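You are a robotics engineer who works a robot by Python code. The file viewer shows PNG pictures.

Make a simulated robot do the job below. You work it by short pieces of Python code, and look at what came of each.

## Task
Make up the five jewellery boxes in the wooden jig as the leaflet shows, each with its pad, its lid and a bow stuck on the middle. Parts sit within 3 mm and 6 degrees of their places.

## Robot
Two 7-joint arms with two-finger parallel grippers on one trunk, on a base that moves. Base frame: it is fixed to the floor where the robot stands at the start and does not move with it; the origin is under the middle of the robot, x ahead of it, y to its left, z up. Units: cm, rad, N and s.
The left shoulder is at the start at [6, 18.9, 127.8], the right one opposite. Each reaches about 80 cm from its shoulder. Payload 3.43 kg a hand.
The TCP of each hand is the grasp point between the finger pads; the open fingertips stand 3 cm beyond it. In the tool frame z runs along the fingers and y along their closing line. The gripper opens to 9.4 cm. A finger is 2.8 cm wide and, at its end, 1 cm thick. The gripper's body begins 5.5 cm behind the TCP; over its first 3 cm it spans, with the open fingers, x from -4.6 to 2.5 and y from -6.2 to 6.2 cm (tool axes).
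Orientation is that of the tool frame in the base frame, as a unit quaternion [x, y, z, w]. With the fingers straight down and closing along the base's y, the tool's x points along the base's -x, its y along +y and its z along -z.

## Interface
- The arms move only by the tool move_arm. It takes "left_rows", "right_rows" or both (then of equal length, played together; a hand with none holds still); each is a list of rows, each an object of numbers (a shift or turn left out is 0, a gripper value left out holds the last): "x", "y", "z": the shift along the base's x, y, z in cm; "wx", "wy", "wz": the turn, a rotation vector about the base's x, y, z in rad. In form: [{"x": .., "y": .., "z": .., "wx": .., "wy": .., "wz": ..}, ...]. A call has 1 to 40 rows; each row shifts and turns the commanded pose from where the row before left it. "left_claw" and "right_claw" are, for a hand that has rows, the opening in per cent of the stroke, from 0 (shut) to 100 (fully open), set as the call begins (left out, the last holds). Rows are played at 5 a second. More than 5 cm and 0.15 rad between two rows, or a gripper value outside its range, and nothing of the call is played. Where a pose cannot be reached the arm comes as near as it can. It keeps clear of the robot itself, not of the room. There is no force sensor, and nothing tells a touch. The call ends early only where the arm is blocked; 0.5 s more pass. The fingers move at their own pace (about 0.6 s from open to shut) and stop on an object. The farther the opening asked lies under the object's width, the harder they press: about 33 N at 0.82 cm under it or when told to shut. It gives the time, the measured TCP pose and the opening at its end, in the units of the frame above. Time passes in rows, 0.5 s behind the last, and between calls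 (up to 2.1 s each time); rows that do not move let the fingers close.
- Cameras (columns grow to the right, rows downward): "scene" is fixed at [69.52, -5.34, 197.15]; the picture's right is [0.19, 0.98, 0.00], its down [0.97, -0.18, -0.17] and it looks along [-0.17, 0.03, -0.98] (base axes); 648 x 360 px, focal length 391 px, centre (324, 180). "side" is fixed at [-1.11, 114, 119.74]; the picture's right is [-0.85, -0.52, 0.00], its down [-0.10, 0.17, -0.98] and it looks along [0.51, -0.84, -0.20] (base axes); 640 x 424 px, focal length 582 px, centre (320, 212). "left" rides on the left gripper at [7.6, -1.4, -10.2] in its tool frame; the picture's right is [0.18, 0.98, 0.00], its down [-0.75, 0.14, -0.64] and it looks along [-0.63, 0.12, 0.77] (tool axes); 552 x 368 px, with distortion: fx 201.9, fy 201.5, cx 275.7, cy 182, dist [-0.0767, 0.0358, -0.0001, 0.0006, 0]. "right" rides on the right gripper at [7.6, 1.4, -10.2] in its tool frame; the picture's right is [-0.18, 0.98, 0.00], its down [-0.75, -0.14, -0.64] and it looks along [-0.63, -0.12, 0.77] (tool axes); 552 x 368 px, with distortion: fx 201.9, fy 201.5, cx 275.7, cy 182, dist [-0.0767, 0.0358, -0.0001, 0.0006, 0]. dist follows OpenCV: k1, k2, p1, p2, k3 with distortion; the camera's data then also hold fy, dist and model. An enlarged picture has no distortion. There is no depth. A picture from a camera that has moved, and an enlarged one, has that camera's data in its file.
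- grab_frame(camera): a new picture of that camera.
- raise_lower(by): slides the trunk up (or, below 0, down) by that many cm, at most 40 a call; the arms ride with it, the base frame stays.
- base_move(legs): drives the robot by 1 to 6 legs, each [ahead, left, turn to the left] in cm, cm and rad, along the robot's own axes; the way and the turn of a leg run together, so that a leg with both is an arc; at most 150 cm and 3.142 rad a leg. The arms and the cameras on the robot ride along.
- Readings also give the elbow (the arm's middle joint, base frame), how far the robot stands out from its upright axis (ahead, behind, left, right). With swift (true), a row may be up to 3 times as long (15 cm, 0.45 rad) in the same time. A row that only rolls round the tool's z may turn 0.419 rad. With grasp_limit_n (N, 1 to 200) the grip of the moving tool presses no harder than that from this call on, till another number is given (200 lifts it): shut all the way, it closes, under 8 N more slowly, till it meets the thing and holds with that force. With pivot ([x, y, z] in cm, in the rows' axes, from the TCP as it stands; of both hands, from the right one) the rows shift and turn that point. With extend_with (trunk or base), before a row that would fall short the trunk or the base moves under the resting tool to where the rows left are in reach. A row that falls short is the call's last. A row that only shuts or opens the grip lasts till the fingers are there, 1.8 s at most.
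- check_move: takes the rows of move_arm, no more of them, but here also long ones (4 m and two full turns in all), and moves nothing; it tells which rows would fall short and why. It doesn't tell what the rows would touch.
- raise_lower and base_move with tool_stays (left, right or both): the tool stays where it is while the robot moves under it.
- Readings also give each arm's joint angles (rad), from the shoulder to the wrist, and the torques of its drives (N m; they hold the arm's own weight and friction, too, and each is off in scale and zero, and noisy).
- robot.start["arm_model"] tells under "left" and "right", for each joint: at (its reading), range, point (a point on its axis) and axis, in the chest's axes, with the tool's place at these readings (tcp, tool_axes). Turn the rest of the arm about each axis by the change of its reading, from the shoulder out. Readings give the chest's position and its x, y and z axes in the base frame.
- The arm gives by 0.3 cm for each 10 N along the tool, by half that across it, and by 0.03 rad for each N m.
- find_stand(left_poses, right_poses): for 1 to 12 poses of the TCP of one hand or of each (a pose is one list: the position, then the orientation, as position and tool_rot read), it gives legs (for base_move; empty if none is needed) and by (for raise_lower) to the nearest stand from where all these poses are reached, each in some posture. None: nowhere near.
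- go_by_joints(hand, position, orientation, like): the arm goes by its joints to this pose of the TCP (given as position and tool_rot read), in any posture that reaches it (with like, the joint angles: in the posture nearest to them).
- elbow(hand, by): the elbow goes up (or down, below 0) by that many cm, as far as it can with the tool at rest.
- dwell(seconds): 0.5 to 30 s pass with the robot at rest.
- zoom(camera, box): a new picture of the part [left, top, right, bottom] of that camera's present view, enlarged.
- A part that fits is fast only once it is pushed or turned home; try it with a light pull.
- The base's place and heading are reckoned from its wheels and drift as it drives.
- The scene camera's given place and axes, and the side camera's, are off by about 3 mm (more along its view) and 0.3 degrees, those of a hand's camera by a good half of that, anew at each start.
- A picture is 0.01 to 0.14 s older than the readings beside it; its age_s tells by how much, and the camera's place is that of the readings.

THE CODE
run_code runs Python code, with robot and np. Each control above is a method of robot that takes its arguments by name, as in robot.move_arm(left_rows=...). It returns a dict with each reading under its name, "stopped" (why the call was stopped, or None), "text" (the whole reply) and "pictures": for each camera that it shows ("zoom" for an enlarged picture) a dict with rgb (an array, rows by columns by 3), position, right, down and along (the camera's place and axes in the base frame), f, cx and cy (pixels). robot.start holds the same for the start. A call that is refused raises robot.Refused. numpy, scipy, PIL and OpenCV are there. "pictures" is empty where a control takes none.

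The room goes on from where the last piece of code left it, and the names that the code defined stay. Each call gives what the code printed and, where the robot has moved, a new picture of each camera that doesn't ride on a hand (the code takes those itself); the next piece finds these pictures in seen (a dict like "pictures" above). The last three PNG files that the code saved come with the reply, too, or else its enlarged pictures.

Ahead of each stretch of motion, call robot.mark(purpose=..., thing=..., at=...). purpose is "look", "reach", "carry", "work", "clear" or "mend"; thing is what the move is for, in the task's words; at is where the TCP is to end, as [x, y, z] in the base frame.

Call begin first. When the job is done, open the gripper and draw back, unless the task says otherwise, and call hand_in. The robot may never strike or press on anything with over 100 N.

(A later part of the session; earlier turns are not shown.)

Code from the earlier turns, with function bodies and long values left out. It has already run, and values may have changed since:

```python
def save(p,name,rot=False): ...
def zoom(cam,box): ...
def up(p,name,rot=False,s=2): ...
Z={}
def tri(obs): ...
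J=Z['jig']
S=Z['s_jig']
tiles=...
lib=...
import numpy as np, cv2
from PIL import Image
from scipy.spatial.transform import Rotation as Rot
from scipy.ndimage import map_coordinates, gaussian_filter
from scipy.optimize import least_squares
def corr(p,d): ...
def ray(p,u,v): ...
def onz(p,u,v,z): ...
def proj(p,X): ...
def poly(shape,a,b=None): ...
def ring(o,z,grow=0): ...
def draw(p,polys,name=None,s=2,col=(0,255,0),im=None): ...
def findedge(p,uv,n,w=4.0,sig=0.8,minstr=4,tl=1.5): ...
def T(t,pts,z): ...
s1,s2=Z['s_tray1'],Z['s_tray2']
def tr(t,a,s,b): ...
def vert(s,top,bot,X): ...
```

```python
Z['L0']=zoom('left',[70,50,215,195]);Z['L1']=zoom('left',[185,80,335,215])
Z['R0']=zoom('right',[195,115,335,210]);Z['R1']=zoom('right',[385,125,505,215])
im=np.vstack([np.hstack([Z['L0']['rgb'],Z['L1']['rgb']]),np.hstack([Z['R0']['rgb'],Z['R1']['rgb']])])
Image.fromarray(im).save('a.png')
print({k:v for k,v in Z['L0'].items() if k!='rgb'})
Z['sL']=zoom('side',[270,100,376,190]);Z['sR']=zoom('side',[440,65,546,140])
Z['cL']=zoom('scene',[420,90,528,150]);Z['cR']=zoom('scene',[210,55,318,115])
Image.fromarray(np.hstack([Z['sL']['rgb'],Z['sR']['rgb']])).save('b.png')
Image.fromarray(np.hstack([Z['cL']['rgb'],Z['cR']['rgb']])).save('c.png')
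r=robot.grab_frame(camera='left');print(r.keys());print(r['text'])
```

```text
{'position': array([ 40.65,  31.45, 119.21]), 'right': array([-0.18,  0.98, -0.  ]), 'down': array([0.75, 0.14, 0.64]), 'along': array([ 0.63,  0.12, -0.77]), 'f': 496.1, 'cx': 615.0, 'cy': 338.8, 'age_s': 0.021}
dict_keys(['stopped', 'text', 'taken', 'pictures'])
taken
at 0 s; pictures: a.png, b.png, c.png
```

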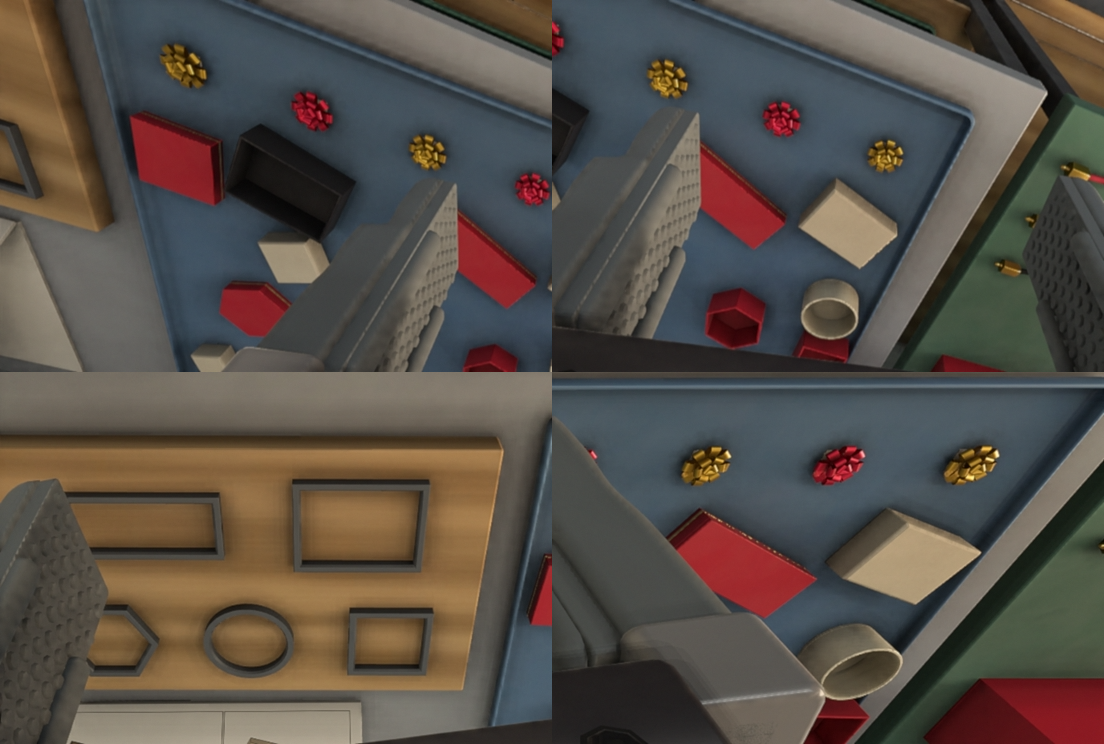

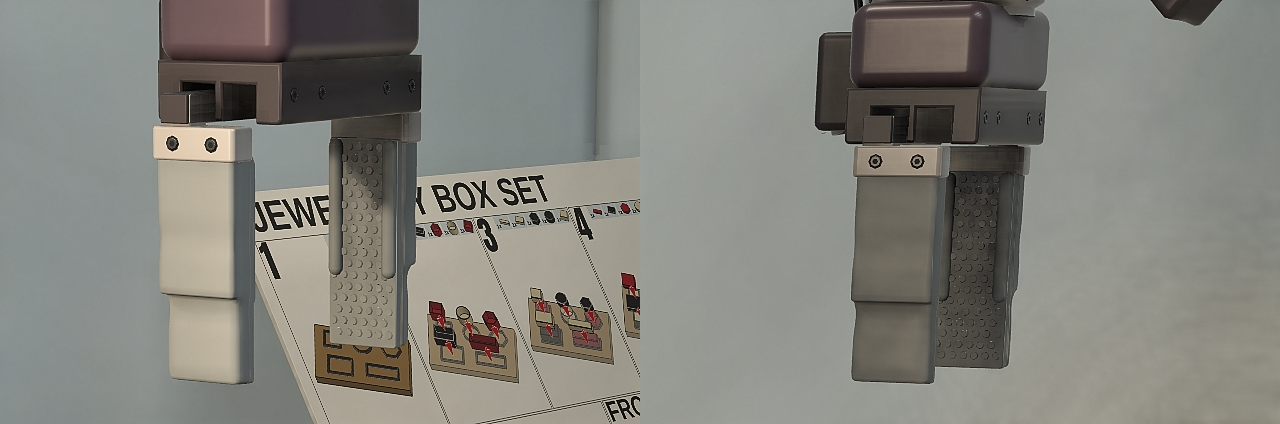

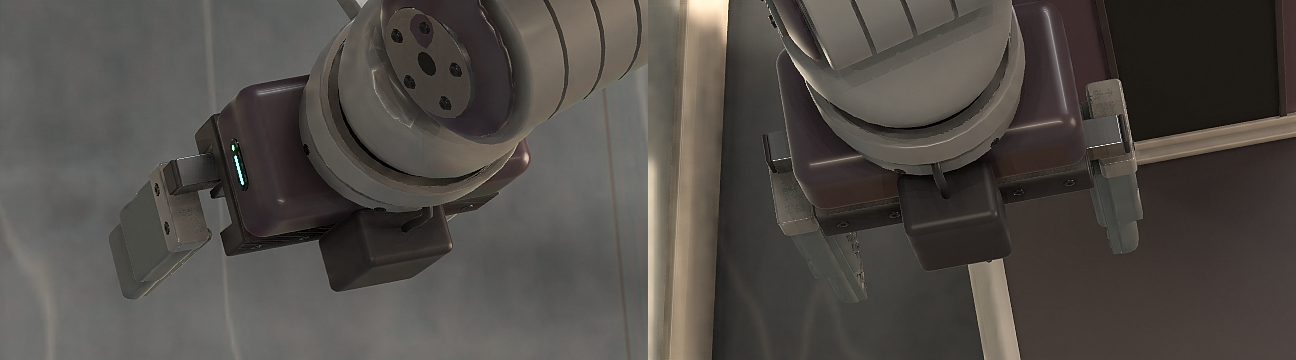

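```python
lib2=r'''
from scipy.spatial import ConvexHull
from scipy.sparse import lil_matrix
import copy
def verts(o):
    ch=o.get('ch',0)
    if ch>0: V=np.vstack([ring(o,o['z0']),ring(o,o['z0']+o['h']-ch),ring(o,o['z0']+o['h'],-ch)])
    else: V=np.vstack([ring(o,o['z0']),ring(o,o['z0']+o['h'])])
    if o.get('tx',0) or o.get('ty',0):
        c=np.array([o['x'],o['y'],o['z0']+o['h']/2]);V=Rot.from_rotvec([o.get('tx',0),o.get('ty',0),0]).apply(V-c)+c
    return V
def hull(p,o):
    uv=proj(p,verts(o));h=ConvexHull(uv).vertices;return uv,h
def inside(P,uv,m=0):
    P=P.astype(np.float32);return np.array([cv2.pointPolygonTest(P,(float(a),float(b)),True)>-m for a,b in uv])
def samples(p,o,others=(),step=6,nobottom=False,masks=()):
    V=verts(o)
    if ((V-p['position'])@p['along']).min()<1: return None
    uv,h=hull(p,o);H,W=p['rgb'].shape[:2]
    if uv[:,0].max()<0 or uv[:,0].min()>W or uv[:,1].max()<0 or uv[:,1].min()>H: return None
    n0=len(poly(o['shape'],1,1));I=[];Jx=[];F=[];N=[]
    for a,b in zip(h,np.roll(h,-1)):
        if nobottom and a<n0 and b<n0: continue
        e=uv[b]-uv[a];L=np.linalg.norm(e)
        if L<1e-6: continue
        if o['shape']=='round' and abs(a-b) not in (n0,2*n0): fr=[0.5]
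        else:
            if L<10: continue
            k=max(1,min(14,int((L-8)/step)));fr=np.linspace(4/L+0.04,1-4/L-0.04,k) if k>1 else [0.5]
        for f in fr: I.append(a);Jx.append(b);F.append(f);N.append([e[1]/L,-e[0]/L])
    if not I: return None
    I,Jx,F,N=map(np.array,(I,Jx,F,N));X=V[I]*(1-F[:,None])+V[Jx]*F[:,None];u=proj(p,X)
    keep=np.ones(len(I),bool);d0=np.linalg.norm(V.mean(0)-p['position'])
    for q in others:
        if q is o: continue
        Vq=verts(q)
        if ((Vq-p['position'])@p['along']).min()<1: continue
        if np.linalg.norm(Vq.mean(0)-p['position'])<d0:
            uq,hq=hull(p,q)
            if uq[:,0].max()<uv[:,0].min()-4 or uq[:,0].min()>uv[:,0].max()+4 or uq[:,1].max()<uv[:,1].min()-4 or uq[:,1].min()>uv[:,1].max()+4: continue
            keep&=~inside(uq[hq],u,4)
    for M in list(masks)+list(p.get('masks',[])): keep&=~inside(np.array(M),u,4)
    if keep.sum()==0: return None
    return I[keep],Jx[keep],F[keep],N[keep],u[keep]
def measure(p,o,others=(),w=4,**k):
    s=samples(p,o,others,**k)
    if s is None: return None
    I,Jx,F,N,u=s;off,ok,g=findedge(p,u,N,w)
    if ok.sum()<3: return None
    return I[ok],Jx[ok],F[ok],N[ok],(u+off[:,None]*N)[ok]
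def resid(p,o,m,V=None):
    I,Jx,F,N,u=m
    if V is None: V=verts(o)
    X=V[I]*(1-F[:,None])+V[Jx]*F[:,None]
    return ((proj(p,X)-u)*N).sum(1)
def show(p,objs,s=2,im=None,col=(0,255,0)):
    P=[]
    for o in objs:
        V=verts(o)
        if ((V-p['position'])@p['along']).min()<1: continue
        uv,h=hull(p,o);P.append(V[h])
    return draw(p,P,None,s,col,im)
'''
open('lib2.py','w').write(lib2);exec(lib2)
ZF=80.8
def mkrect(P,h,ch=0,z0=ZF):
    P=P[:,:2];e1=(P[1]-P[0]+P[2]-P[3])/2;e2=(P[3]-P[0]+P[2]-P[1])/2
    if np.linalg.norm(e1)>np.linalg.norm(e2): e1,e2=e2,e1
    yaw=np.arctan2(e1[1],e1[0]); yaw=(yaw+np.pi/2)%np.pi-np.pi/2
    return dict(shape='rect',x=P[:,0].mean(),y=P[:,1].mean(),yaw=yaw,a=np.linalg.norm(e1),b=np.linalg.norm(e2),z0=z0,h=h,ch=ch)
def mkhex(P,h,ch=0,z0=ZF):
    P=P[:,:2];c=P.mean(0);d=P-c;ang=np.angle(np.exp(6j*(np.arctan2(d[:,1],d[:,0])-np.pi/6)).mean())/6
    return dict(shape='hex',x=c[0],y=c[1],yaw=ang,a=np.linalg.norm(d,axis=1).mean()*2*np.cos(np.pi/6),z0=z0,h=h,ch=ch)
def mkround(P,h,ch=0,z0=ZF):
    return dict(shape='round',x=P[0,0],y=P[0,1],yaw=0,a=2*np.linalg.norm(P[1]-P[0]),z0=z0,h=h,ch=ch)
hb,hl,hp=2.8,1.4,2.2
O={}
O['lid_sq']=mkrect(T('t00',[(58,174),(161,180),(157,284),(54,278)],ZF+hl),hl)
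O['box_rect']=mkrect(T('t00',[(221,127),(361,168),(331,273),(191,231)],ZF+hb),hb)
O['lid_long']=mkrect(T('t01',[(763,146),(955,240),(922,314),(728,219)],ZF+hl),hl)
O['pad_rect']=mkrect(T('t01',[(1008,142),(1137,185),(1109,277),(979,232)],ZF+2),hp,.15)
O['pad_sq']=mkrect(T('t10',[(226,58),(302,29),(333,106),(258,135)],ZF+2),hp,.15)
O['lid_round']=mkround(T('t10',[(463,160),(523,160)],ZF+hl),hl)
O['lid_hex']=mkhex(T('t10',[(216,180),(268,226),(258,292),(195,311),(143,266),(153,199)],ZF+hl),hl)
O['box_hex']=mkhex(T('t11',[(938,173),(994,196),(1003,256),(957,293),(900,270),(891,211)],ZF+hb),hb)
O['box_round']=mkround(T('t11',[(1109,137),(1163,137)],ZF+hb),hb)
O['box_sq']=mkrect(T('t11',[(1089,229),(1186,232),(1189,331),(1092,328)],ZF+hb),hb)
O['pad_long']=mkrect(T('t20',[(84,104),(141,88),(198,289),(141,305)],ZF+2),hp,.15)
O['box_long']=mkrect(T('t20',[(274,120),(478,66),(497,137),(293,190)],ZF+hb),hb)
O['pad_hex']=mkhex(T('t20',[(481,217),(537,215),(569,262),(545,313),(488,316),(457,267)],ZF+2),hp,.15)
O['lid_rect']=mkrect(T('t21',[(919,88),(1036,61),(1081,226),(961,253)],ZF+hl),hl)
O['pad_round']=mkround(T('t21',[(1158,264),(1207,264)],ZF+2),hp,.15)
def TJ(pts,z): return np.array([onz(Z['jig'],u/2,v/2,z) for u,v in pts])
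O['nest_long']=mkrect(TJ([(259,130),(611,130),(607,273),(254,273)],83.05),.75,z0=82.3)
O['nest_rect']=mkrect(TJ([(750,100),(1012,100),(1011,302),(747,302)],83.05),.75,z0=82.3)
O['nest_sq']=mkrect(TJ([(863,410),(1047,410),(1046,595),(861,595)],83.05),.75,z0=82.3)
O['nest_hex']=mkhex(TJ([(265,404),(383,404),(436,503),(376,602),(258,602),(205,502)],83.05),.75,z0=82.3)
O['nest_round']=mkround(TJ([(637,503),(740,503)],83.05),.75,z0=82.3)
for k,o in O.items(): print(k,{a:(round(float(b),3) if a!='shape' else b) for a,b in o.items()})
for k in ['jig']+list(tiles): Z[k]['cam']='scene'
for k in ['s_tray1','s_tray2','s_jig']: Z[k]['cam']='side'
for k in ['L0','L1']: Z[k]['cam']='left'
for k in ['R0','R1']: Z[k]['cam']='right'
Z['L0']['masks']=[[(455,180),(460,280),(430,368),(220,368),(300,290),(385,215)]]
Z['L1']['masks']=[[(150,105),(155,220),(115,368),(0,368),(0,210),(80,140)],[(0,325),(552,368),(0,368)],[(480,170),(552,170),(552,368),(490,330)]]
Z['R0']['masks']=[[(0,130),(60,100),(110,220),(80,368),(0,368)]]
Z['R1']['masks']=[[(0,40),(170,225),(215,240),(275,320),(240,368),(0,368)]]
ims=[show(Z[k],O.values(),1) for k in ['L0','L1','R0','R1']]
Image.fromarray(np.vstack([np.hstack(ims[:2]),np.hstack(ims[2:])])).save('a.png')
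Image.fromarray(np.hstack([show(Z[k],O.values(),1) for k in ['s_tray1','s_tray2']])).save('b.png')
```

```text
lid_sq {'shape': 'rect', 'x': 60.556, 'y': 1.121, 'yaw': 1.326, 'a': 5.052, 'b': 5.099, 'z0': 80.8, 'h': 1.4, 'ch': 0.0}
box_rect {'shape': 'rect', 'x': 60.79, 'y': 9.342, 'yaw': -0.484, 'a': 5.31, 'b': 7.044, 'z0': 80.8, 'h': 2.8, 'ch': 0.0}
lid_long {'shape': 'rect', 'x': 64.816, 'y': 23.455, 'yaw': -0.654, 'a': 4.031, 'b': 10.354, 'z0': 80.8, 'h': 1.4, 'ch': 0.0}
pad_rect {'shape': 'rect', 'x': 65.82, 'y': 33.912, 'yaw': -0.541, 'a': 4.742, 'b': 6.559, 'z0': 80.8, 'h': 2.2, 'ch': 0.15}
pad_sq {'shape': 'rect', 'x': 67.699, 'y': 8.173, 'yaw': -1.396, 'a': 3.929, 'b': 3.962, 'z0': 80.8, 'h': 2.2, 'ch': 0.15}
lid_round {'shape': 'round', 'x': 72.996, 'y': 16.17, 'yaw': 0.0, 'a': 5.794, 'z0': 80.8, 'h': 1.4, 'ch': 0.0}
lid_hex {'shape': 'hex', 'x': 74.648, 'y': 3.144, 'yaw': 0.138, 'a': 5.54, 'z0': 80.8, 'h': 1.4, 'ch': 0.0}
box_hex {'shape': 'hex', 'x': 78.178, 'y': 25.146, 'yaw': 0.46, 'a': 4.909, 'z0': 80.8, 'h': 2.8, 'ch': 0.0}
box_round {'shape': 'round', 'x': 75.235, 'y': 33.796, 'yaw': 0.0, 'a': 5.16, 'z0': 80.8, 'h': 2.8, 'ch': 0.0}
box_sq {'shape': 'rect', 'x': 81.976, 'y': 33.55, 'yaw': -0.219, 'a': 4.577, 'b': 4.58, 'z0': 80.8, 'h': 2.8, 'ch': 0.0}
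pad_long {'shape': 'rect', 'x': 85.324, 'y': -2.179, 'yaw': -1.495, 'a': 2.775, 'b': 9.431, 'z0': 80.8, 'h': 2.2, 'ch': 0.15}
box_long {'shape': 'rect', 'x': 84.355, 'y': 9.65, 'yaw': 0.059, 'a': 3.289, 'b': 9.911, 'z0': 80.8, 'h': 2.8, 'ch': 0.0}
pad_hex {'shape': 'hex', 'x': 91.595, 'y': 14.272, 'yaw': -0.144, 'a': 4.478, 'z0': 80.8, 'h': 2.2, 'ch': 0.15}
lid_rect {'shape': 'rect', 'x': 88.825, 'y': 25.513, 'yaw': -1.544, 'a': 5.798, 'b': 7.707, 'z0': 80.8, 'h': 1.4, 'ch': 0.0}
pad_round {'shape': 'round', 'x': 94.811, 'y': 31.482, 'yaw': 0.0, 'a': 4.573, 'z0': 80.8, 'h': 2.2, 'ch': 0.15}
nest_long {'shape': 'rect', 'x': 49.267, 'y': -26.762, 'yaw': -0.181, 'a': 4.602, 'b': 11.241, 'z0': 82.3, 'h': 0.75, 'ch': 0.0}
nest_rect {'shape': 'rect', 'x': 51.895, 'y': -12.744, 'yaw': -0.181, 'a': 6.5, 'b': 8.387, 'z0': 82.3, 'h': 0.75, 'ch': 0.0}
nest_sq {'shape': 'rect', 'x': 61.756, 'y': -12.08, 'yaw': -0.183, 'a': 5.783, 'b': 5.799, 'z0': 82.3, 'h': 0.75, 'ch': 0.0}
nest_hex {'shape': 'hex', 'x': 58.066, 'y': -31.655, 'yaw': -0.185, 'a': 6.262, 'z0': 82.3, 'h': 0.75, 'ch': 0.0}
nest_round {'shape': 'round', 'x': 59.93, 'y': -21.883, 'yaw': 0.0, 'a': 6.475, 'z0': 82.3, 'h': 0.75, 'ch': 0.0}
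at 0 s; pictures: a.png, b.png
```

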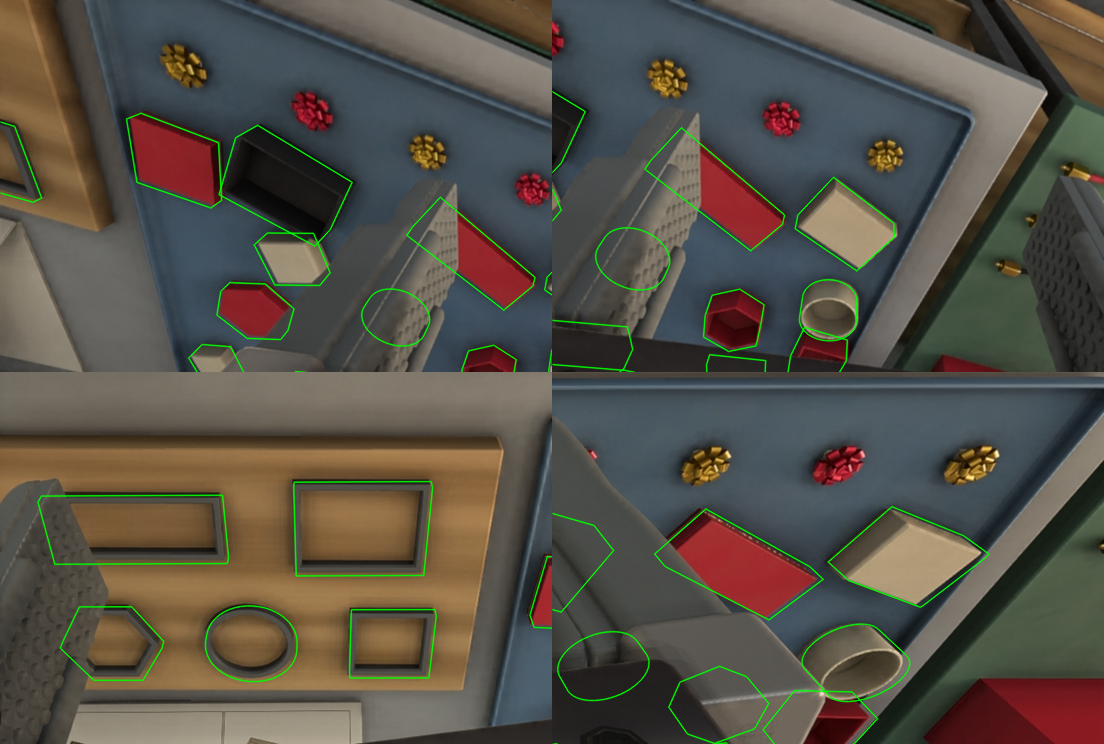

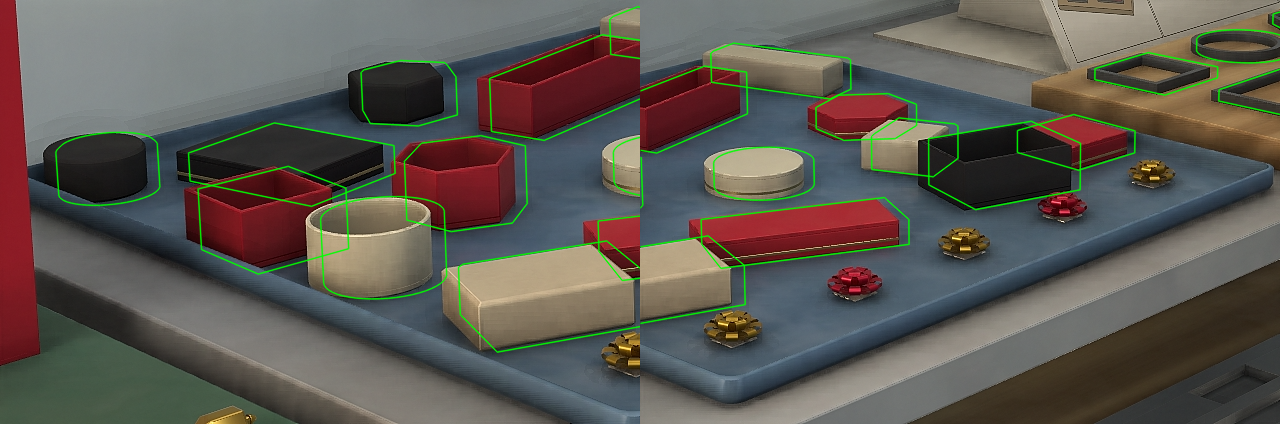

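```python
lib3=r'''
CAL={c:np.zeros(6) for c in ['scene','side','left','right']}
PRI={'scene':np.array([.25,.25,.4,.004,.004,.004]),'side':np.array([.25,.25,.4,.004,.004,.004]),'left':np.array([.13,.13,.2,.0025,.0025,.0025]),'right':np.array([.13,.13,.2,.0025,.0025,.0025])}
POSE={}   # reading noise of a hand pose, by key
PPRI=np.array([.08,.08,.08,.0012,.0012,.0012])
def cam(p,cal=None,pose=None):
    d=CAL[p['cam']] if cal is None else cal
    if pose is None: pose=POSE.get(p.get('pose'),np.zeros(6))
    q=corr(p,d+pose)
    if 'fl' not in p: p['fl']=np.stack([gaussian_filter(np.sqrt(p['rgb'][...,k].astype(np.float32)*128),0.8) for k in range(3)])
    q['fl']=p['fl']
    return q
def solve(blocks,X,prior,iters=4,hub=0.7):
    """blocks: list of (keys, fn(X)->residuals in px, weight); X: dict key->float; prior: key->(mean,sigma)"""
    keys=list(X);ix={k:i for i,k in enumerate(keys)};n=len(keys)
    for it in range(iters):
        A=np.zeros((n,n));b=np.zeros(n);allr=[]
        for ks,fn,wt in blocks:
            r=fn(X);Jm=[]
            ks=[k for k in ks if k in ix]
            for k in ks:
                e=1e-5;X[k]+=e;Jm.append((fn(X)-r)/e);X[k]-=e
            Jm=np.array(Jm).T;w=wt/(1+(r/hub)**2);ii=[ix[k] for k in ks]
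            A[np.ix_(ii,ii)]+=Jm.T@(Jm*w[:,None]);b[ii]-=Jm.T@(w*r);allr.append(r)
        for k,(m,s) in prior.items():
            if k in ix: A[ix[k],ix[k]]+=1/s**2;b[ix[k]]-=(X[k]-m)/s**2
        dx=np.linalg.solve(A+1e-6*np.eye(n),b)
        for k in keys: X[k]+=dx[ix[k]]
    C=np.linalg.inv(A+1e-6*np.eye(n))
    return {k:np.sqrt(C[ix[k],ix[k]]) for k in keys},allr
def okeys(name,o):
    ks=['x','y','a','h']
    if o['shape']!='round': ks.append('yaw')
    if o['shape']=='rect': ks.append('b')
    m={k:(name,k) for k in ks}
    if name.startswith('nest'): m['z0']=('nest','z0');m['h']=('nest','h')
    else: m['z0']=(o.get('floor','tray'),'z0')
    if o.get('ch',0)>0: m['ch']=('pad','ch')
    if 'keys' in o: m.update(o['keys'])
    return m
def BA(views,O,w=4,hub=0.7,iters=3,extra=None):
    X={};prior={};blocks=[];info=[]
    for c in CAL:
        for i in range(6): X[(c,i)]=CAL[c][i];prior[(c,i)]=(0,PRI[c][i])
    for vn,p in views.items():
        pk=p.get('pose')
        if pk is not None:
            POSE.setdefault(pk,np.zeros(6))
            for i in range(6): X[(pk,i)]=POSE[pk][i];prior[(pk,i)]=(0,p.get('ppri',PPRI)[i])
        q=cam(p);names=p.get('objs',list(O));oth=[O[n] for n in names]
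        for name in names:
            if name in p.get('skip',()): continue
            o=O[name];m=measure(q,o,oth,w=w,nobottom=p.get('nobottom',False))
            if m is None: continue
            km=okeys(name,o)
            for k,kk in km.items():
                if kk not in X: X[kk]=float(o[k]);prior[kk]=(float(o[k]),.5)
            def fn(X,p=p,o=o,m=m,km=km,pk=pk):
                cal=np.array([X[(p['cam'],i)] for i in range(6)])
                pose=np.array([X[(pk,i)] for i in range(6)]) if pk is not None else np.zeros(6)
                oo=dict(o);oo.update({k:X[kk] for k,kk in km.items()})
                return resid(corr(p,cal+pose),oo,m)
            ks=[(p['cam'],i) for i in range(6)]+([(pk,i) for i in range(6)] if pk is not None else [])+list(km.values())
            blocks.append((ks,fn,min(1,12/len(m[0]))/0.5**2));info.append((vn,name))
    if extra: extra(X,prior,blocks)
    sd,rs=solve(blocks,X,prior,iters,hub)
    for c in CAL: CAL[c]=np.array([X[(c,i)] for i in range(6)])
    for pk in POSE:
        if (pk,0) in X: POSE[pk]=np.array([X[(pk,i)] for i in range(6)])
    for name,o in O.items():
        for k,kk in okeys(name,o).items():
            if kk in X: o[k]=X[kk]
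    per={}
    for (vn,name),r in zip(info,rs): per.setdefault(vn,[]).append(r)
    return sd,{vn:round(float(np.median(np.abs(np.concatenate(v)))),2) for vn,v in per.items()},X
def prt(O,names=None):
    for k,o in O.items():
        if names and k not in names: continue
        print('%-11s x %.2f y %.2f yaw %.1f a %.2f b %.2f z0 %.2f h %.2f ch %.2f'%(k,o['x'],o['y'],np.degrees(o['yaw']),o['a'],o.get('b',0),o['z0'],o['h'],o.get('ch',0)))
'''
open('lib3.py','w').write(lib3);exec(lib3)
CAL['side'][4]=13/2600
for k in ['L0','L1']: Z[k]['pose']='pL0'
for k in ['R0','R1']: Z[k]['pose']='pR0'
VW={k:Z[k] for k in ['jig','s_tray1','s_tray2','s_jig','L0','L1','R0','R1']+list(tiles)}
import time;t0=time.time()
for w,hub in [(6,3),(5,2),(4,1),(3,.7),(3,.5)]:
    sd,per,X=BA(VW,O,w,hub,2);print(per,time.time()-t0)
np.set_printoptions(precision=4)
print(CAL,POSE);prt(O)
print(sd[('tray','z0')],sd[('box_sq','x')],sd[('box_sq','y')])
ims=[show(cam(Z[k]),O.values(),1) for k in ['L0','L1','R0','R1']]
Image.fromarray(np.vstack([np.hstack(ims[:2]),np.hstack(ims[2:])])).save('a.png')
Image.fromarray(show(cam(Z['s_tray1']),O.values(),2)).save('b.png')
Image.fromarray(show(cam(Z['s_tray2']),O.values(),2)).save('c.png')
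```

```text
{'jig': 0.52, 's_tray1': 0.42, 's_tray2': 0.31, 's_jig': 0.3, 'L0': 0.99, 'L1': 0.69, 'R0': 0.54, 'R1': 0.61, 't00': 0.45, 't01': 0.58, 't10': 0.21, 't11': 0.41, 't20': 0.28, 't21': 0.32} 1.7696363925933838
{'jig': 0.35, 's_tray1': 0.31, 's_tray2': 0.24, 's_jig': 0.21, 'L0': 0.55, 'L1': 0.58, 'R0': 0.23, 'R1': 0.4, 't00': 0.49, 't01': 0.29, 't10': 0.24, 't11': 0.4, 't20': 0.15, 't21': 0.26} 2.9823591709136963
{'jig': 0.36, 's_tray1': 0.23, 's_tray2': 0.21, 's_jig': 0.18, 'L0': 0.42, 'L1': 0.46, 'R0': 0.23, 'R1': 0.39, 't00': 0.35, 't01': 0.24, 't10': 0.2, 't11': 0.27, 't20': 0.1, 't21': 0.22} 4.180048704147339
{'jig': 0.35, 's_tray1': 0.23, 's_tray2': 0.21, 's_jig': 0.17, 'L0': 0.29, 'L1': 0.26, 'R0': 0.24, 'R1': 0.28, 't00': 0.21, 't01': 0.13, 't10': 0.19, 't11': 0.19, 't20': 0.07, 't21': 0.19} 5.368329763412476
{'jig': 0.36, 's_tray1': 0.23, 's_tray2': 0.19, 's_jig': 0.14, 'L0': 0.23, 'L1': 0.17, 'R0': 0.21, 'R1': 0.26, 't00': 0.15, 't01': 0.12, 't10': 0.19, 't11': 0.19, 't20': 0.07, 't21': 0.17} 6.677973985671997
{'scene': array([-0.0299,  0.0794,  0.0451,  0.0004,  0.0006,  0.0041]), 'side': array([ 0.1814,  0.0255, -0.0997, -0.0009,  0.0024, -0.0025]), 'left': array([-0.0102,  0.008 ,  0.0649, -0.0009, -0.0023, -0.0008]), 'right': array([ 0.    ,  0.0299, -0.0346,  0.0001,  0.0015,  0.0001])} {'pL0': array([-0.0039,  0.003 ,  0.0104, -0.0002, -0.0005, -0.0002]), 'pR0': array([ 0.    ,  0.0113, -0.0055,  0.    ,  0.0003,  0.    ])}
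lid_sq      x 60.47 y 1.13 yaw 76.1 a 5.05 b 5.07 z0 80.61 h 1.48 ch 0.00
box_rect    x 60.82 y 9.40 yaw -28.0 a 5.31 b 7.21 z0 80.61 h 2.72 ch 0.00
lid_long    x 64.89 y 23.61 yaw -37.7 a 3.67 b 10.31 z0 80.61 h 1.47 ch 0.00
pad_rect    x 66.00 y 34.04 yaw -30.8 a 4.65 b 6.55 z0 80.61 h 2.05 ch 0.09
pad_sq      x 67.77 y 8.22 yaw -80.0 a 3.82 b 4.01 z0 80.61 h 2.12 ch 0.09
lid_round   x 73.13 y 16.24 yaw 0.0 a 5.58 b 0.00 z0 80.61 h 1.44 ch 0.00
lid_hex     x 74.71 y 3.07 yaw 7.9 a 5.51 b 0.00 z0 80.61 h 1.42 ch 0.00
box_hex     x 78.33 y 25.09 yaw 26.2 a 4.99 b 0.00 z0 80.61 h 2.73 ch 0.00
box_round   x 75.42 y 33.81 yaw 0.0 a 5.19 b 0.00 z0 80.61 h 2.74 ch 0.00
box_sq      x 82.22 y 33.52 yaw -12.6 a 4.56 b 4.58 z0 80.61 h 2.75 ch 0.00
pad_long    x 85.51 y -2.31 yaw -84.6 a 2.82 b 9.22 z0 80.61 h 2.07 ch 0.09
box_long    x 84.47 y 9.49 yaw 2.8 a 3.39 b 9.89 z0 80.61 h 2.71 ch 0.00
pad_hex     x 91.84 y 14.26 yaw -5.1 a 4.40 b 0.00 z0 80.61 h 2.06 ch 0.09
lid_rect    x 89.03 y 25.38 yaw -87.9 a 5.87 b 7.62 z0 80.61 h 1.39 ch 0.00
pad_round   x 95.05 y 31.42 yaw 0.0 a 4.59 b 0.00 z0 80.61 h 2.04 ch 0.09
nest_long   x 49.08 y -26.81 yaw -10.8 a 4.54 b 11.03 z0 82.19 h 0.73 ch 0.00
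nest_rect   x 51.78 y -12.73 yaw -10.8 a 6.44 b 8.33 z0 82.19 h 0.73 ch 0.00
nest_sq     x 61.71 y -12.07 yaw -10.9 a 5.74 b 5.73 z0 82.19 h 0.73 ch 0.00
nest_hex    x 57.91 y -31.75 yaw -10.9 a 6.13 b 0.00 z0 82.19 h 0.73 ch 0.00
nest_round  x 59.82 y -21.95 yaw 0.0 a 6.37 b 0.00 z0 82.19 h 0.73 ch 0.00
0.13245967139436154 0.10013604077533907 0.09451586179978867
at 0 s; pictures: a.png, b.png, c.png
```

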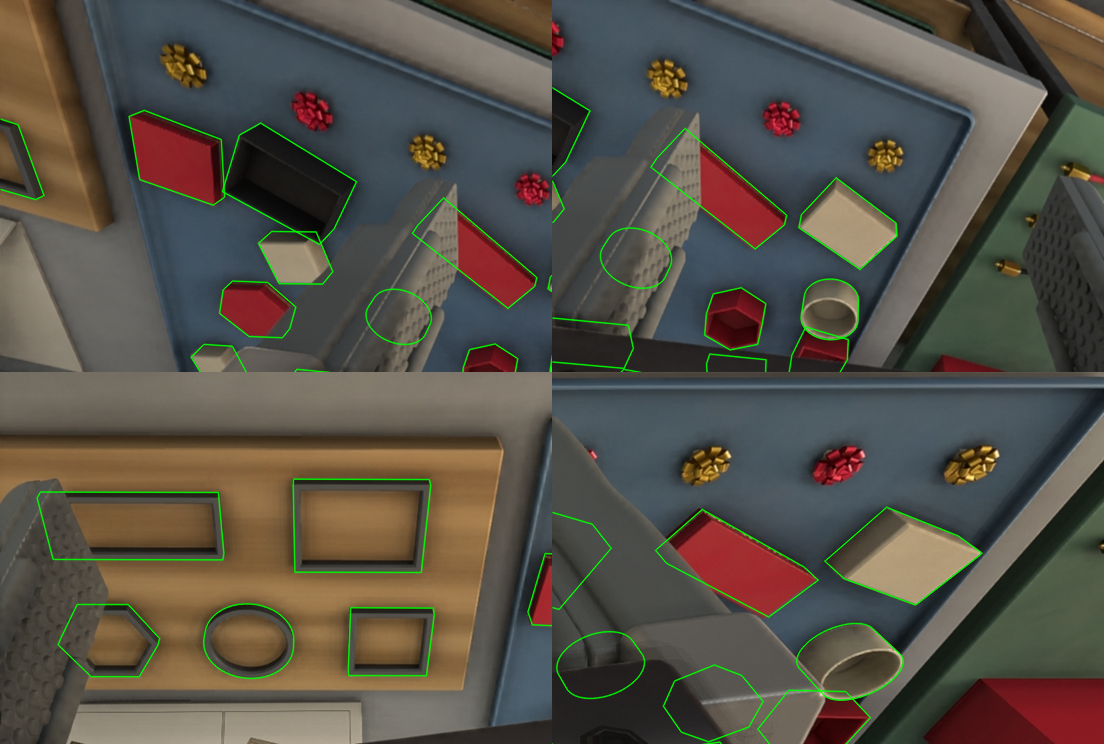

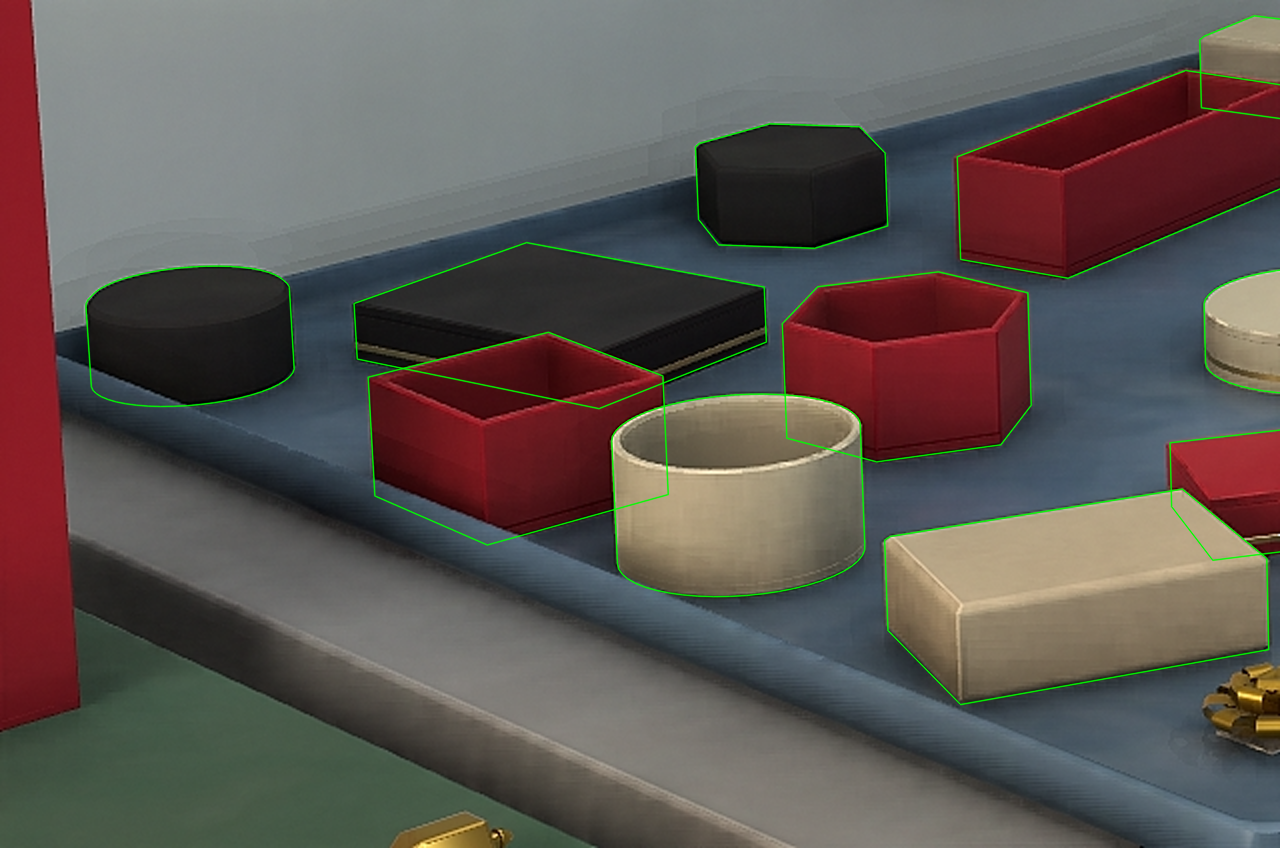

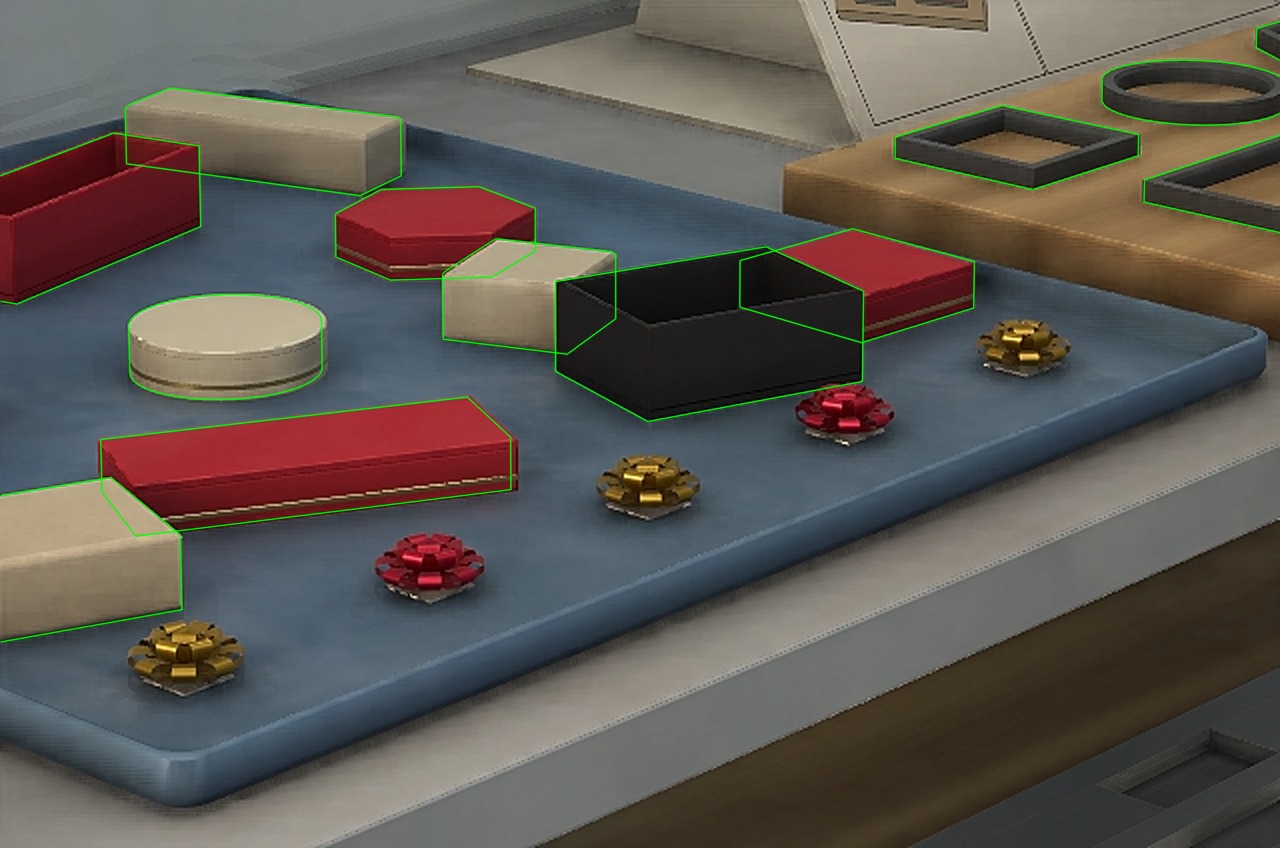

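```python
TH=np.radians(-10.85);EU=np.array([np.cos(TH),np.sin(TH),0]);EV=np.array([-np.sin(TH),np.cos(TH),0])
def uv_(P): P=np.asarray(P);return np.array([P[0]*EU[0]+P[1]*EU[1],P[0]*EV[0]+P[1]*EV[1]])
np.set_printoptions(precision=2)
for k,o in O.items(): print(k,uv_([o['x'],o['y']]),round(np.degrees(o['yaw']-TH),1))
Z['base']=zoom('scene',[200,0,470,170]);up(Z['base'],'a.png')
Z['Rb']=zoom('right',[150,0,450,130]);up(Z['Rb'],'b.png')
def quat(yaw): return (Rot.from_euler('z',yaw)*Rot.from_quat([0,1,0,0])).as_quat()
P=[]
for k in ['pad_round','pad_hex','box_sq','pad_long','nest_hex','nest_long','lid_sq']:
    o=O[k];P.append([o['x'],o['y'],o['z0']+4]+list(quat(TH)))
try: print(robot.find_stand(left_poses=P)['text'])
except Exception as e: print(e)
try: print(robot.find_stand(right_poses=P)['text'])
except Exception as e: print(e)
try: print(robot.find_stand(left_poses=P[:1])['text'])
except Exception as e: print(e)
```

```text
lid_sq [59.18 12.49] 87.0
box_rect [57.96 20.68] -17.1
lid_long [59.29 35.41] -26.9
pad_rect [58.41 45.85] -19.9
pad_sq [65.01 20.83] -69.1
lid_round [68.77 29.71] 10.8
lid_hex [72.8  17.08] 18.8
box_hex [72.21 39.39] 37.1
box_round [67.71 47.41] 10.8
box_sq [74.44 48.4 ] -1.8
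pad_long [84.42 13.83] -73.7
box_long [81.18 25.22] 13.6
pad_hex [87.52 31.29] 5.8
lid_rect [82.66 41.69] -77.0
pad_round [87.43 48.75] 10.8
nest_long [ 53.25 -17.1 ] 0.0
nest_rect [53.25 -2.75] 0.0
nest_sq [62.88 -0.24] -0.0
nest_hex [ 62.85 -20.28] -0.1
nest_round [ 62.88 -10.3 ] 10.8
legs: None
by: None
legs: None
by: None
legs: None
by: None
at 0 s; pictures: scene, side, a.png, b.png
```

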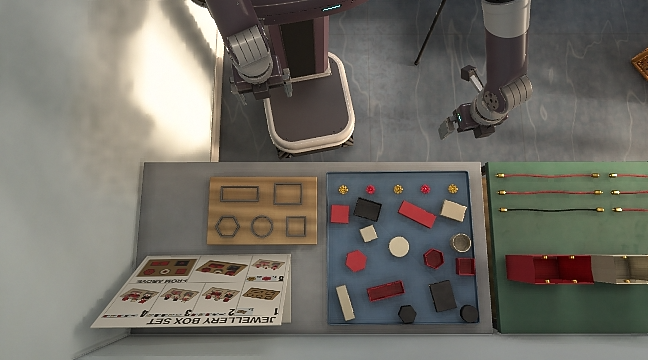

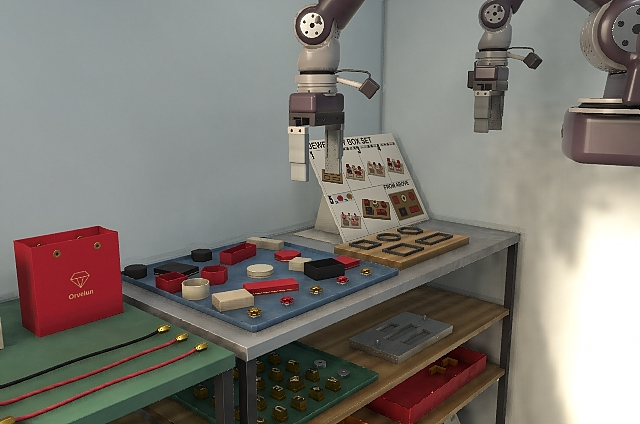

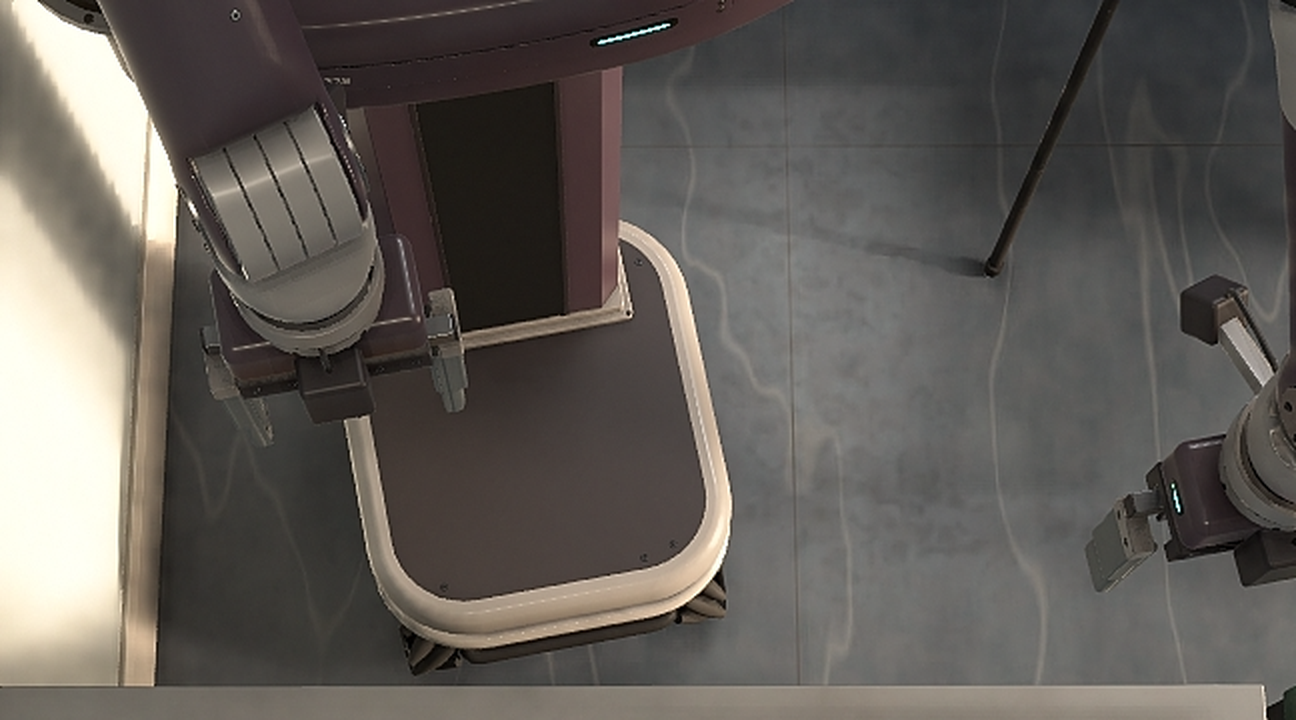

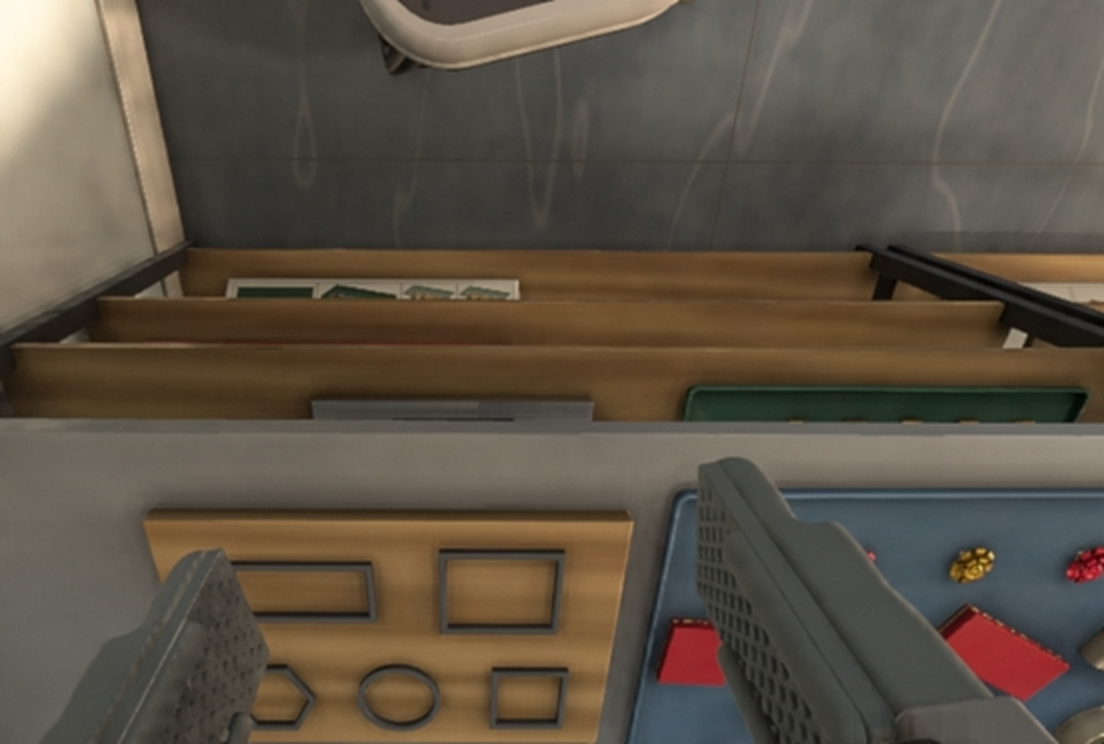

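```python
Z['base']['cam']='scene';Z['Rb']['cam']='right'
B=cam(Z['base']);Rb=cam(Z['Rb'])
print('screw',tri([ray(B,444/2,587/2),ray(Rb,426/2,4/2)]))
print('wheel',tri([ray(B,413/2,673/2),ray(Rb,390/2,73/2)]))
for z in (10,18,22,26):
    print(z,[onz(B,u/2,v/2,z) for u,v in [(590,630),(731,500),(690,290),(360,520),(413,673),(726,612),(630,222),(632,315),(465,345)]])
print('tripod foot',onz(B,990/2,272/2,0),uv_(onz(B,990/2,272/2,0)))
print('wall',uv_(onz(B,160/2,600/2,0)))
for v in (248,299,346):
    o,d=ray(Rb,300,v/2); t=(44-o@EU)/(d@EU); print('shelf z',o+t*d)
S0=dict(robot.start['pictures']['side']);S0['cam']='side';S0=cam(S0)
for uv in [(563,150),(575,163),(610,165),(565,112),(600,100)]:
    o,d=ray(S0,*uv);t=(22-o[1])/d[1];print(uv,o+t*d)
C0=dict(robot.start['pictures']['scene']);C0['cam']='scene';C0=cam(C0)
print('table edge',[uv_(onz(C0,u,162,80.2)) for u in (150,300,480)], 'back',uv_(onz(C0,400,333,80.2)))
print('bag',uv_(onz(C0,506,255,79)),uv_(onz(C0,508,282,79)))
AM=robot.start['arm_model']
def fk(hand,q,full=False):
    m=AM[hand];R=np.eye(3);t=np.zeros(3);pts=[];ax=[]
    for i in range(7):
        p=np.array(m['point'][i]);a=np.array(m['axis'][i]);a=a/np.linalg.norm(a)
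        pts.append(R@p+t);ax.append(R@a)
        Ri=Rot.from_rotvec(a*(q[i]-m['at'][i])).as_matrix()
        t=t+R@(p-Ri@p);R=R@Ri
    P=R@np.array(m['tcp'])+t;Rt=R@np.array(m['tool_axes']).T
    return (P,Rt,pts,ax) if full else (P,Rt)
def ik(hand,P,Rt,q0=None):
    m=AM[hand];lo,hi=np.array(m['range']).T;q0=np.array(m['at']) if q0 is None else q0
    def f(q):
        p,R=fk(hand,q);return np.r_[p-P,20*Rot.from_matrix(R@Rt.T).as_rotvec(),0.01*(q-q0)]
    s=least_squares(f,np.clip(q0,lo+.011,hi-.011),bounds=(lo+.01,hi-.01));return s.x,np.linalg.norm(s.fun[:6])
Rd=Rot.from_quat([0,1,0,0]).as_matrix()
for dz in (-10,-20,-25,-30,-35,-40,-45):
    ok=[r for r in np.arange(10,66,1.) if ik('left',np.array([5.8+r,18.8,dz]),Rd)[1]<0.05]
    print(dz,ok[0],ok[-1])
```

```text
screw (array([ 17.7 , -12.71,  24.57]), [np.float64(0.07509516418034896), np.float64(0.07509516418034695)])
wheel (array([ 21.55, -19.  ,   5.1 ]), [np.float64(0.08839791011888247), np.float64(0.08839791011888329)])
10 [array([21.64,  2.52, 10.  ]), array([ 9.29, 21.83, 10.  ]), array([-17.58,  22.36,  10.  ]), array([  3.4 , -21.54,  10.  ]), array([ 22.78, -18.57,  10.  ]), array([22.53, 18.49, 10.  ]), array([-27.64,  16.95,  10.  ]), array([-15.76,  14.86,  10.  ]), array([-15.8 ,  -5.55,  10.  ])]
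18 [array([23.69,  2.18, 18.  ]), array([11.87, 20.67, 18.  ]), array([-13.86,  21.17,  18.  ]), array([  6.23, -20.85,  18.  ]), array([ 24.78, -18.  ,  18.  ]), array([24.54, 17.47, 18.  ]), array([-23.48,  16.  ,  18.  ]), array([-12.11,  14.  ,  18.  ]), array([-12.15,  -5.55,  18.  ])]
22 [array([24.71,  2.01, 22.  ]), array([13.16, 20.09, 22.  ]), array([-11.99,  20.58,  22.  ]), array([  7.64, -20.5 ,  22.  ]), array([ 25.78, -17.72,  22.  ]), array([25.55, 16.96, 22.  ]), array([-21.4 ,  15.52,  22.  ]), array([-10.28,  13.56,  22.  ]), array([-10.33,  -5.54,  22.  ])]
26 [array([25.74,  1.85, 26.  ]), array([14.44, 19.51, 26.  ]), array([-10.13,  19.99,  26.  ]), array([  9.06, -20.16,  26.  ]), array([ 26.78, -17.44,  26.  ]), array([26.55, 16.45, 26.  ]), array([-19.33,  15.04,  26.  ]), array([-8.46, 13.13, 26.  ]), array([-8.5 , -5.54, 26.  ])]
tripod foot [-17.38  61.86   0.  ] [-28.72  57.49]
wall [ 14.28 -46.38]
shelf z [45.99  6.2   2.55]
shelf z [45.04  1.23 36.77]
shelf z [44.5  -1.56 55.97]
(563, 150) [ 12.51  22.   111.47]
(575, 163) [ 10.72  22.   109.67]
(610, 165) [  6.1   22.   109.68]
(565, 112) [ 12.69  22.   116.99]
(600, 100) [  8.22  22.   118.74]
table edge [array([ 43.09, -45.38]), array([43.17,  0.5 ]), array([43.27, 55.56])] back [92.91 29.33]
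bag [71.24 61.75] [79.01 61.7 ]
-10 17.0 46.0
-20 12.0 53.0
-25 10.0 55.0
-30 10.0 56.0
-35 10.0 56.0
-40 10.0 55.0
-45 10.0 54.0
at 0 s; pictures: none, as the robot has not moved
```

```python
Z['s_bow']=zoom('side',[235,265,342,336]);Z['s_bow']['cam']='side'
def crop(p,c,hw,hh,s):
    u,v=c;im=p['rgb'];M=np.array([[s,0,s*(hw-u)+0.5*s-0.5],[0,s,s*(hh-v)+0.5*s-0.5]])
    return cv2.warpAffine(im,M,(int(2*hw*s),int(2*hh*s)),flags=cv2.INTER_CUBIC)
Z['j1']=zoom('scene',[208,180,316,240]);Z['j1']['cam']='scene'
a=crop(Z['s_bow'],(118,338),60,45,5);b=crop(Z['s_bow'],(310,268),60,45,5)
c=crop(Z['t00'],(127,82),60,45,5);d=crop(Z['t00'],(291,81),60,45,5)
Image.fromarray(np.vstack([np.hstack([a,b]),np.hstack([c,d])])).save('a.png')
a=crop(Z['j1'],(528,281),70,70,4);b=crop(Z['t11'],(1135-648,280),70,70,4)
Image.fromarray(np.hstack([a,b])).save('b.png')
Z['leafA']=zoom('scene',[140,252,200,285]);up(Z['leafA'],'c.png',True)
```

```text
at 0 s; pictures: a.png, b.png, c.png
```

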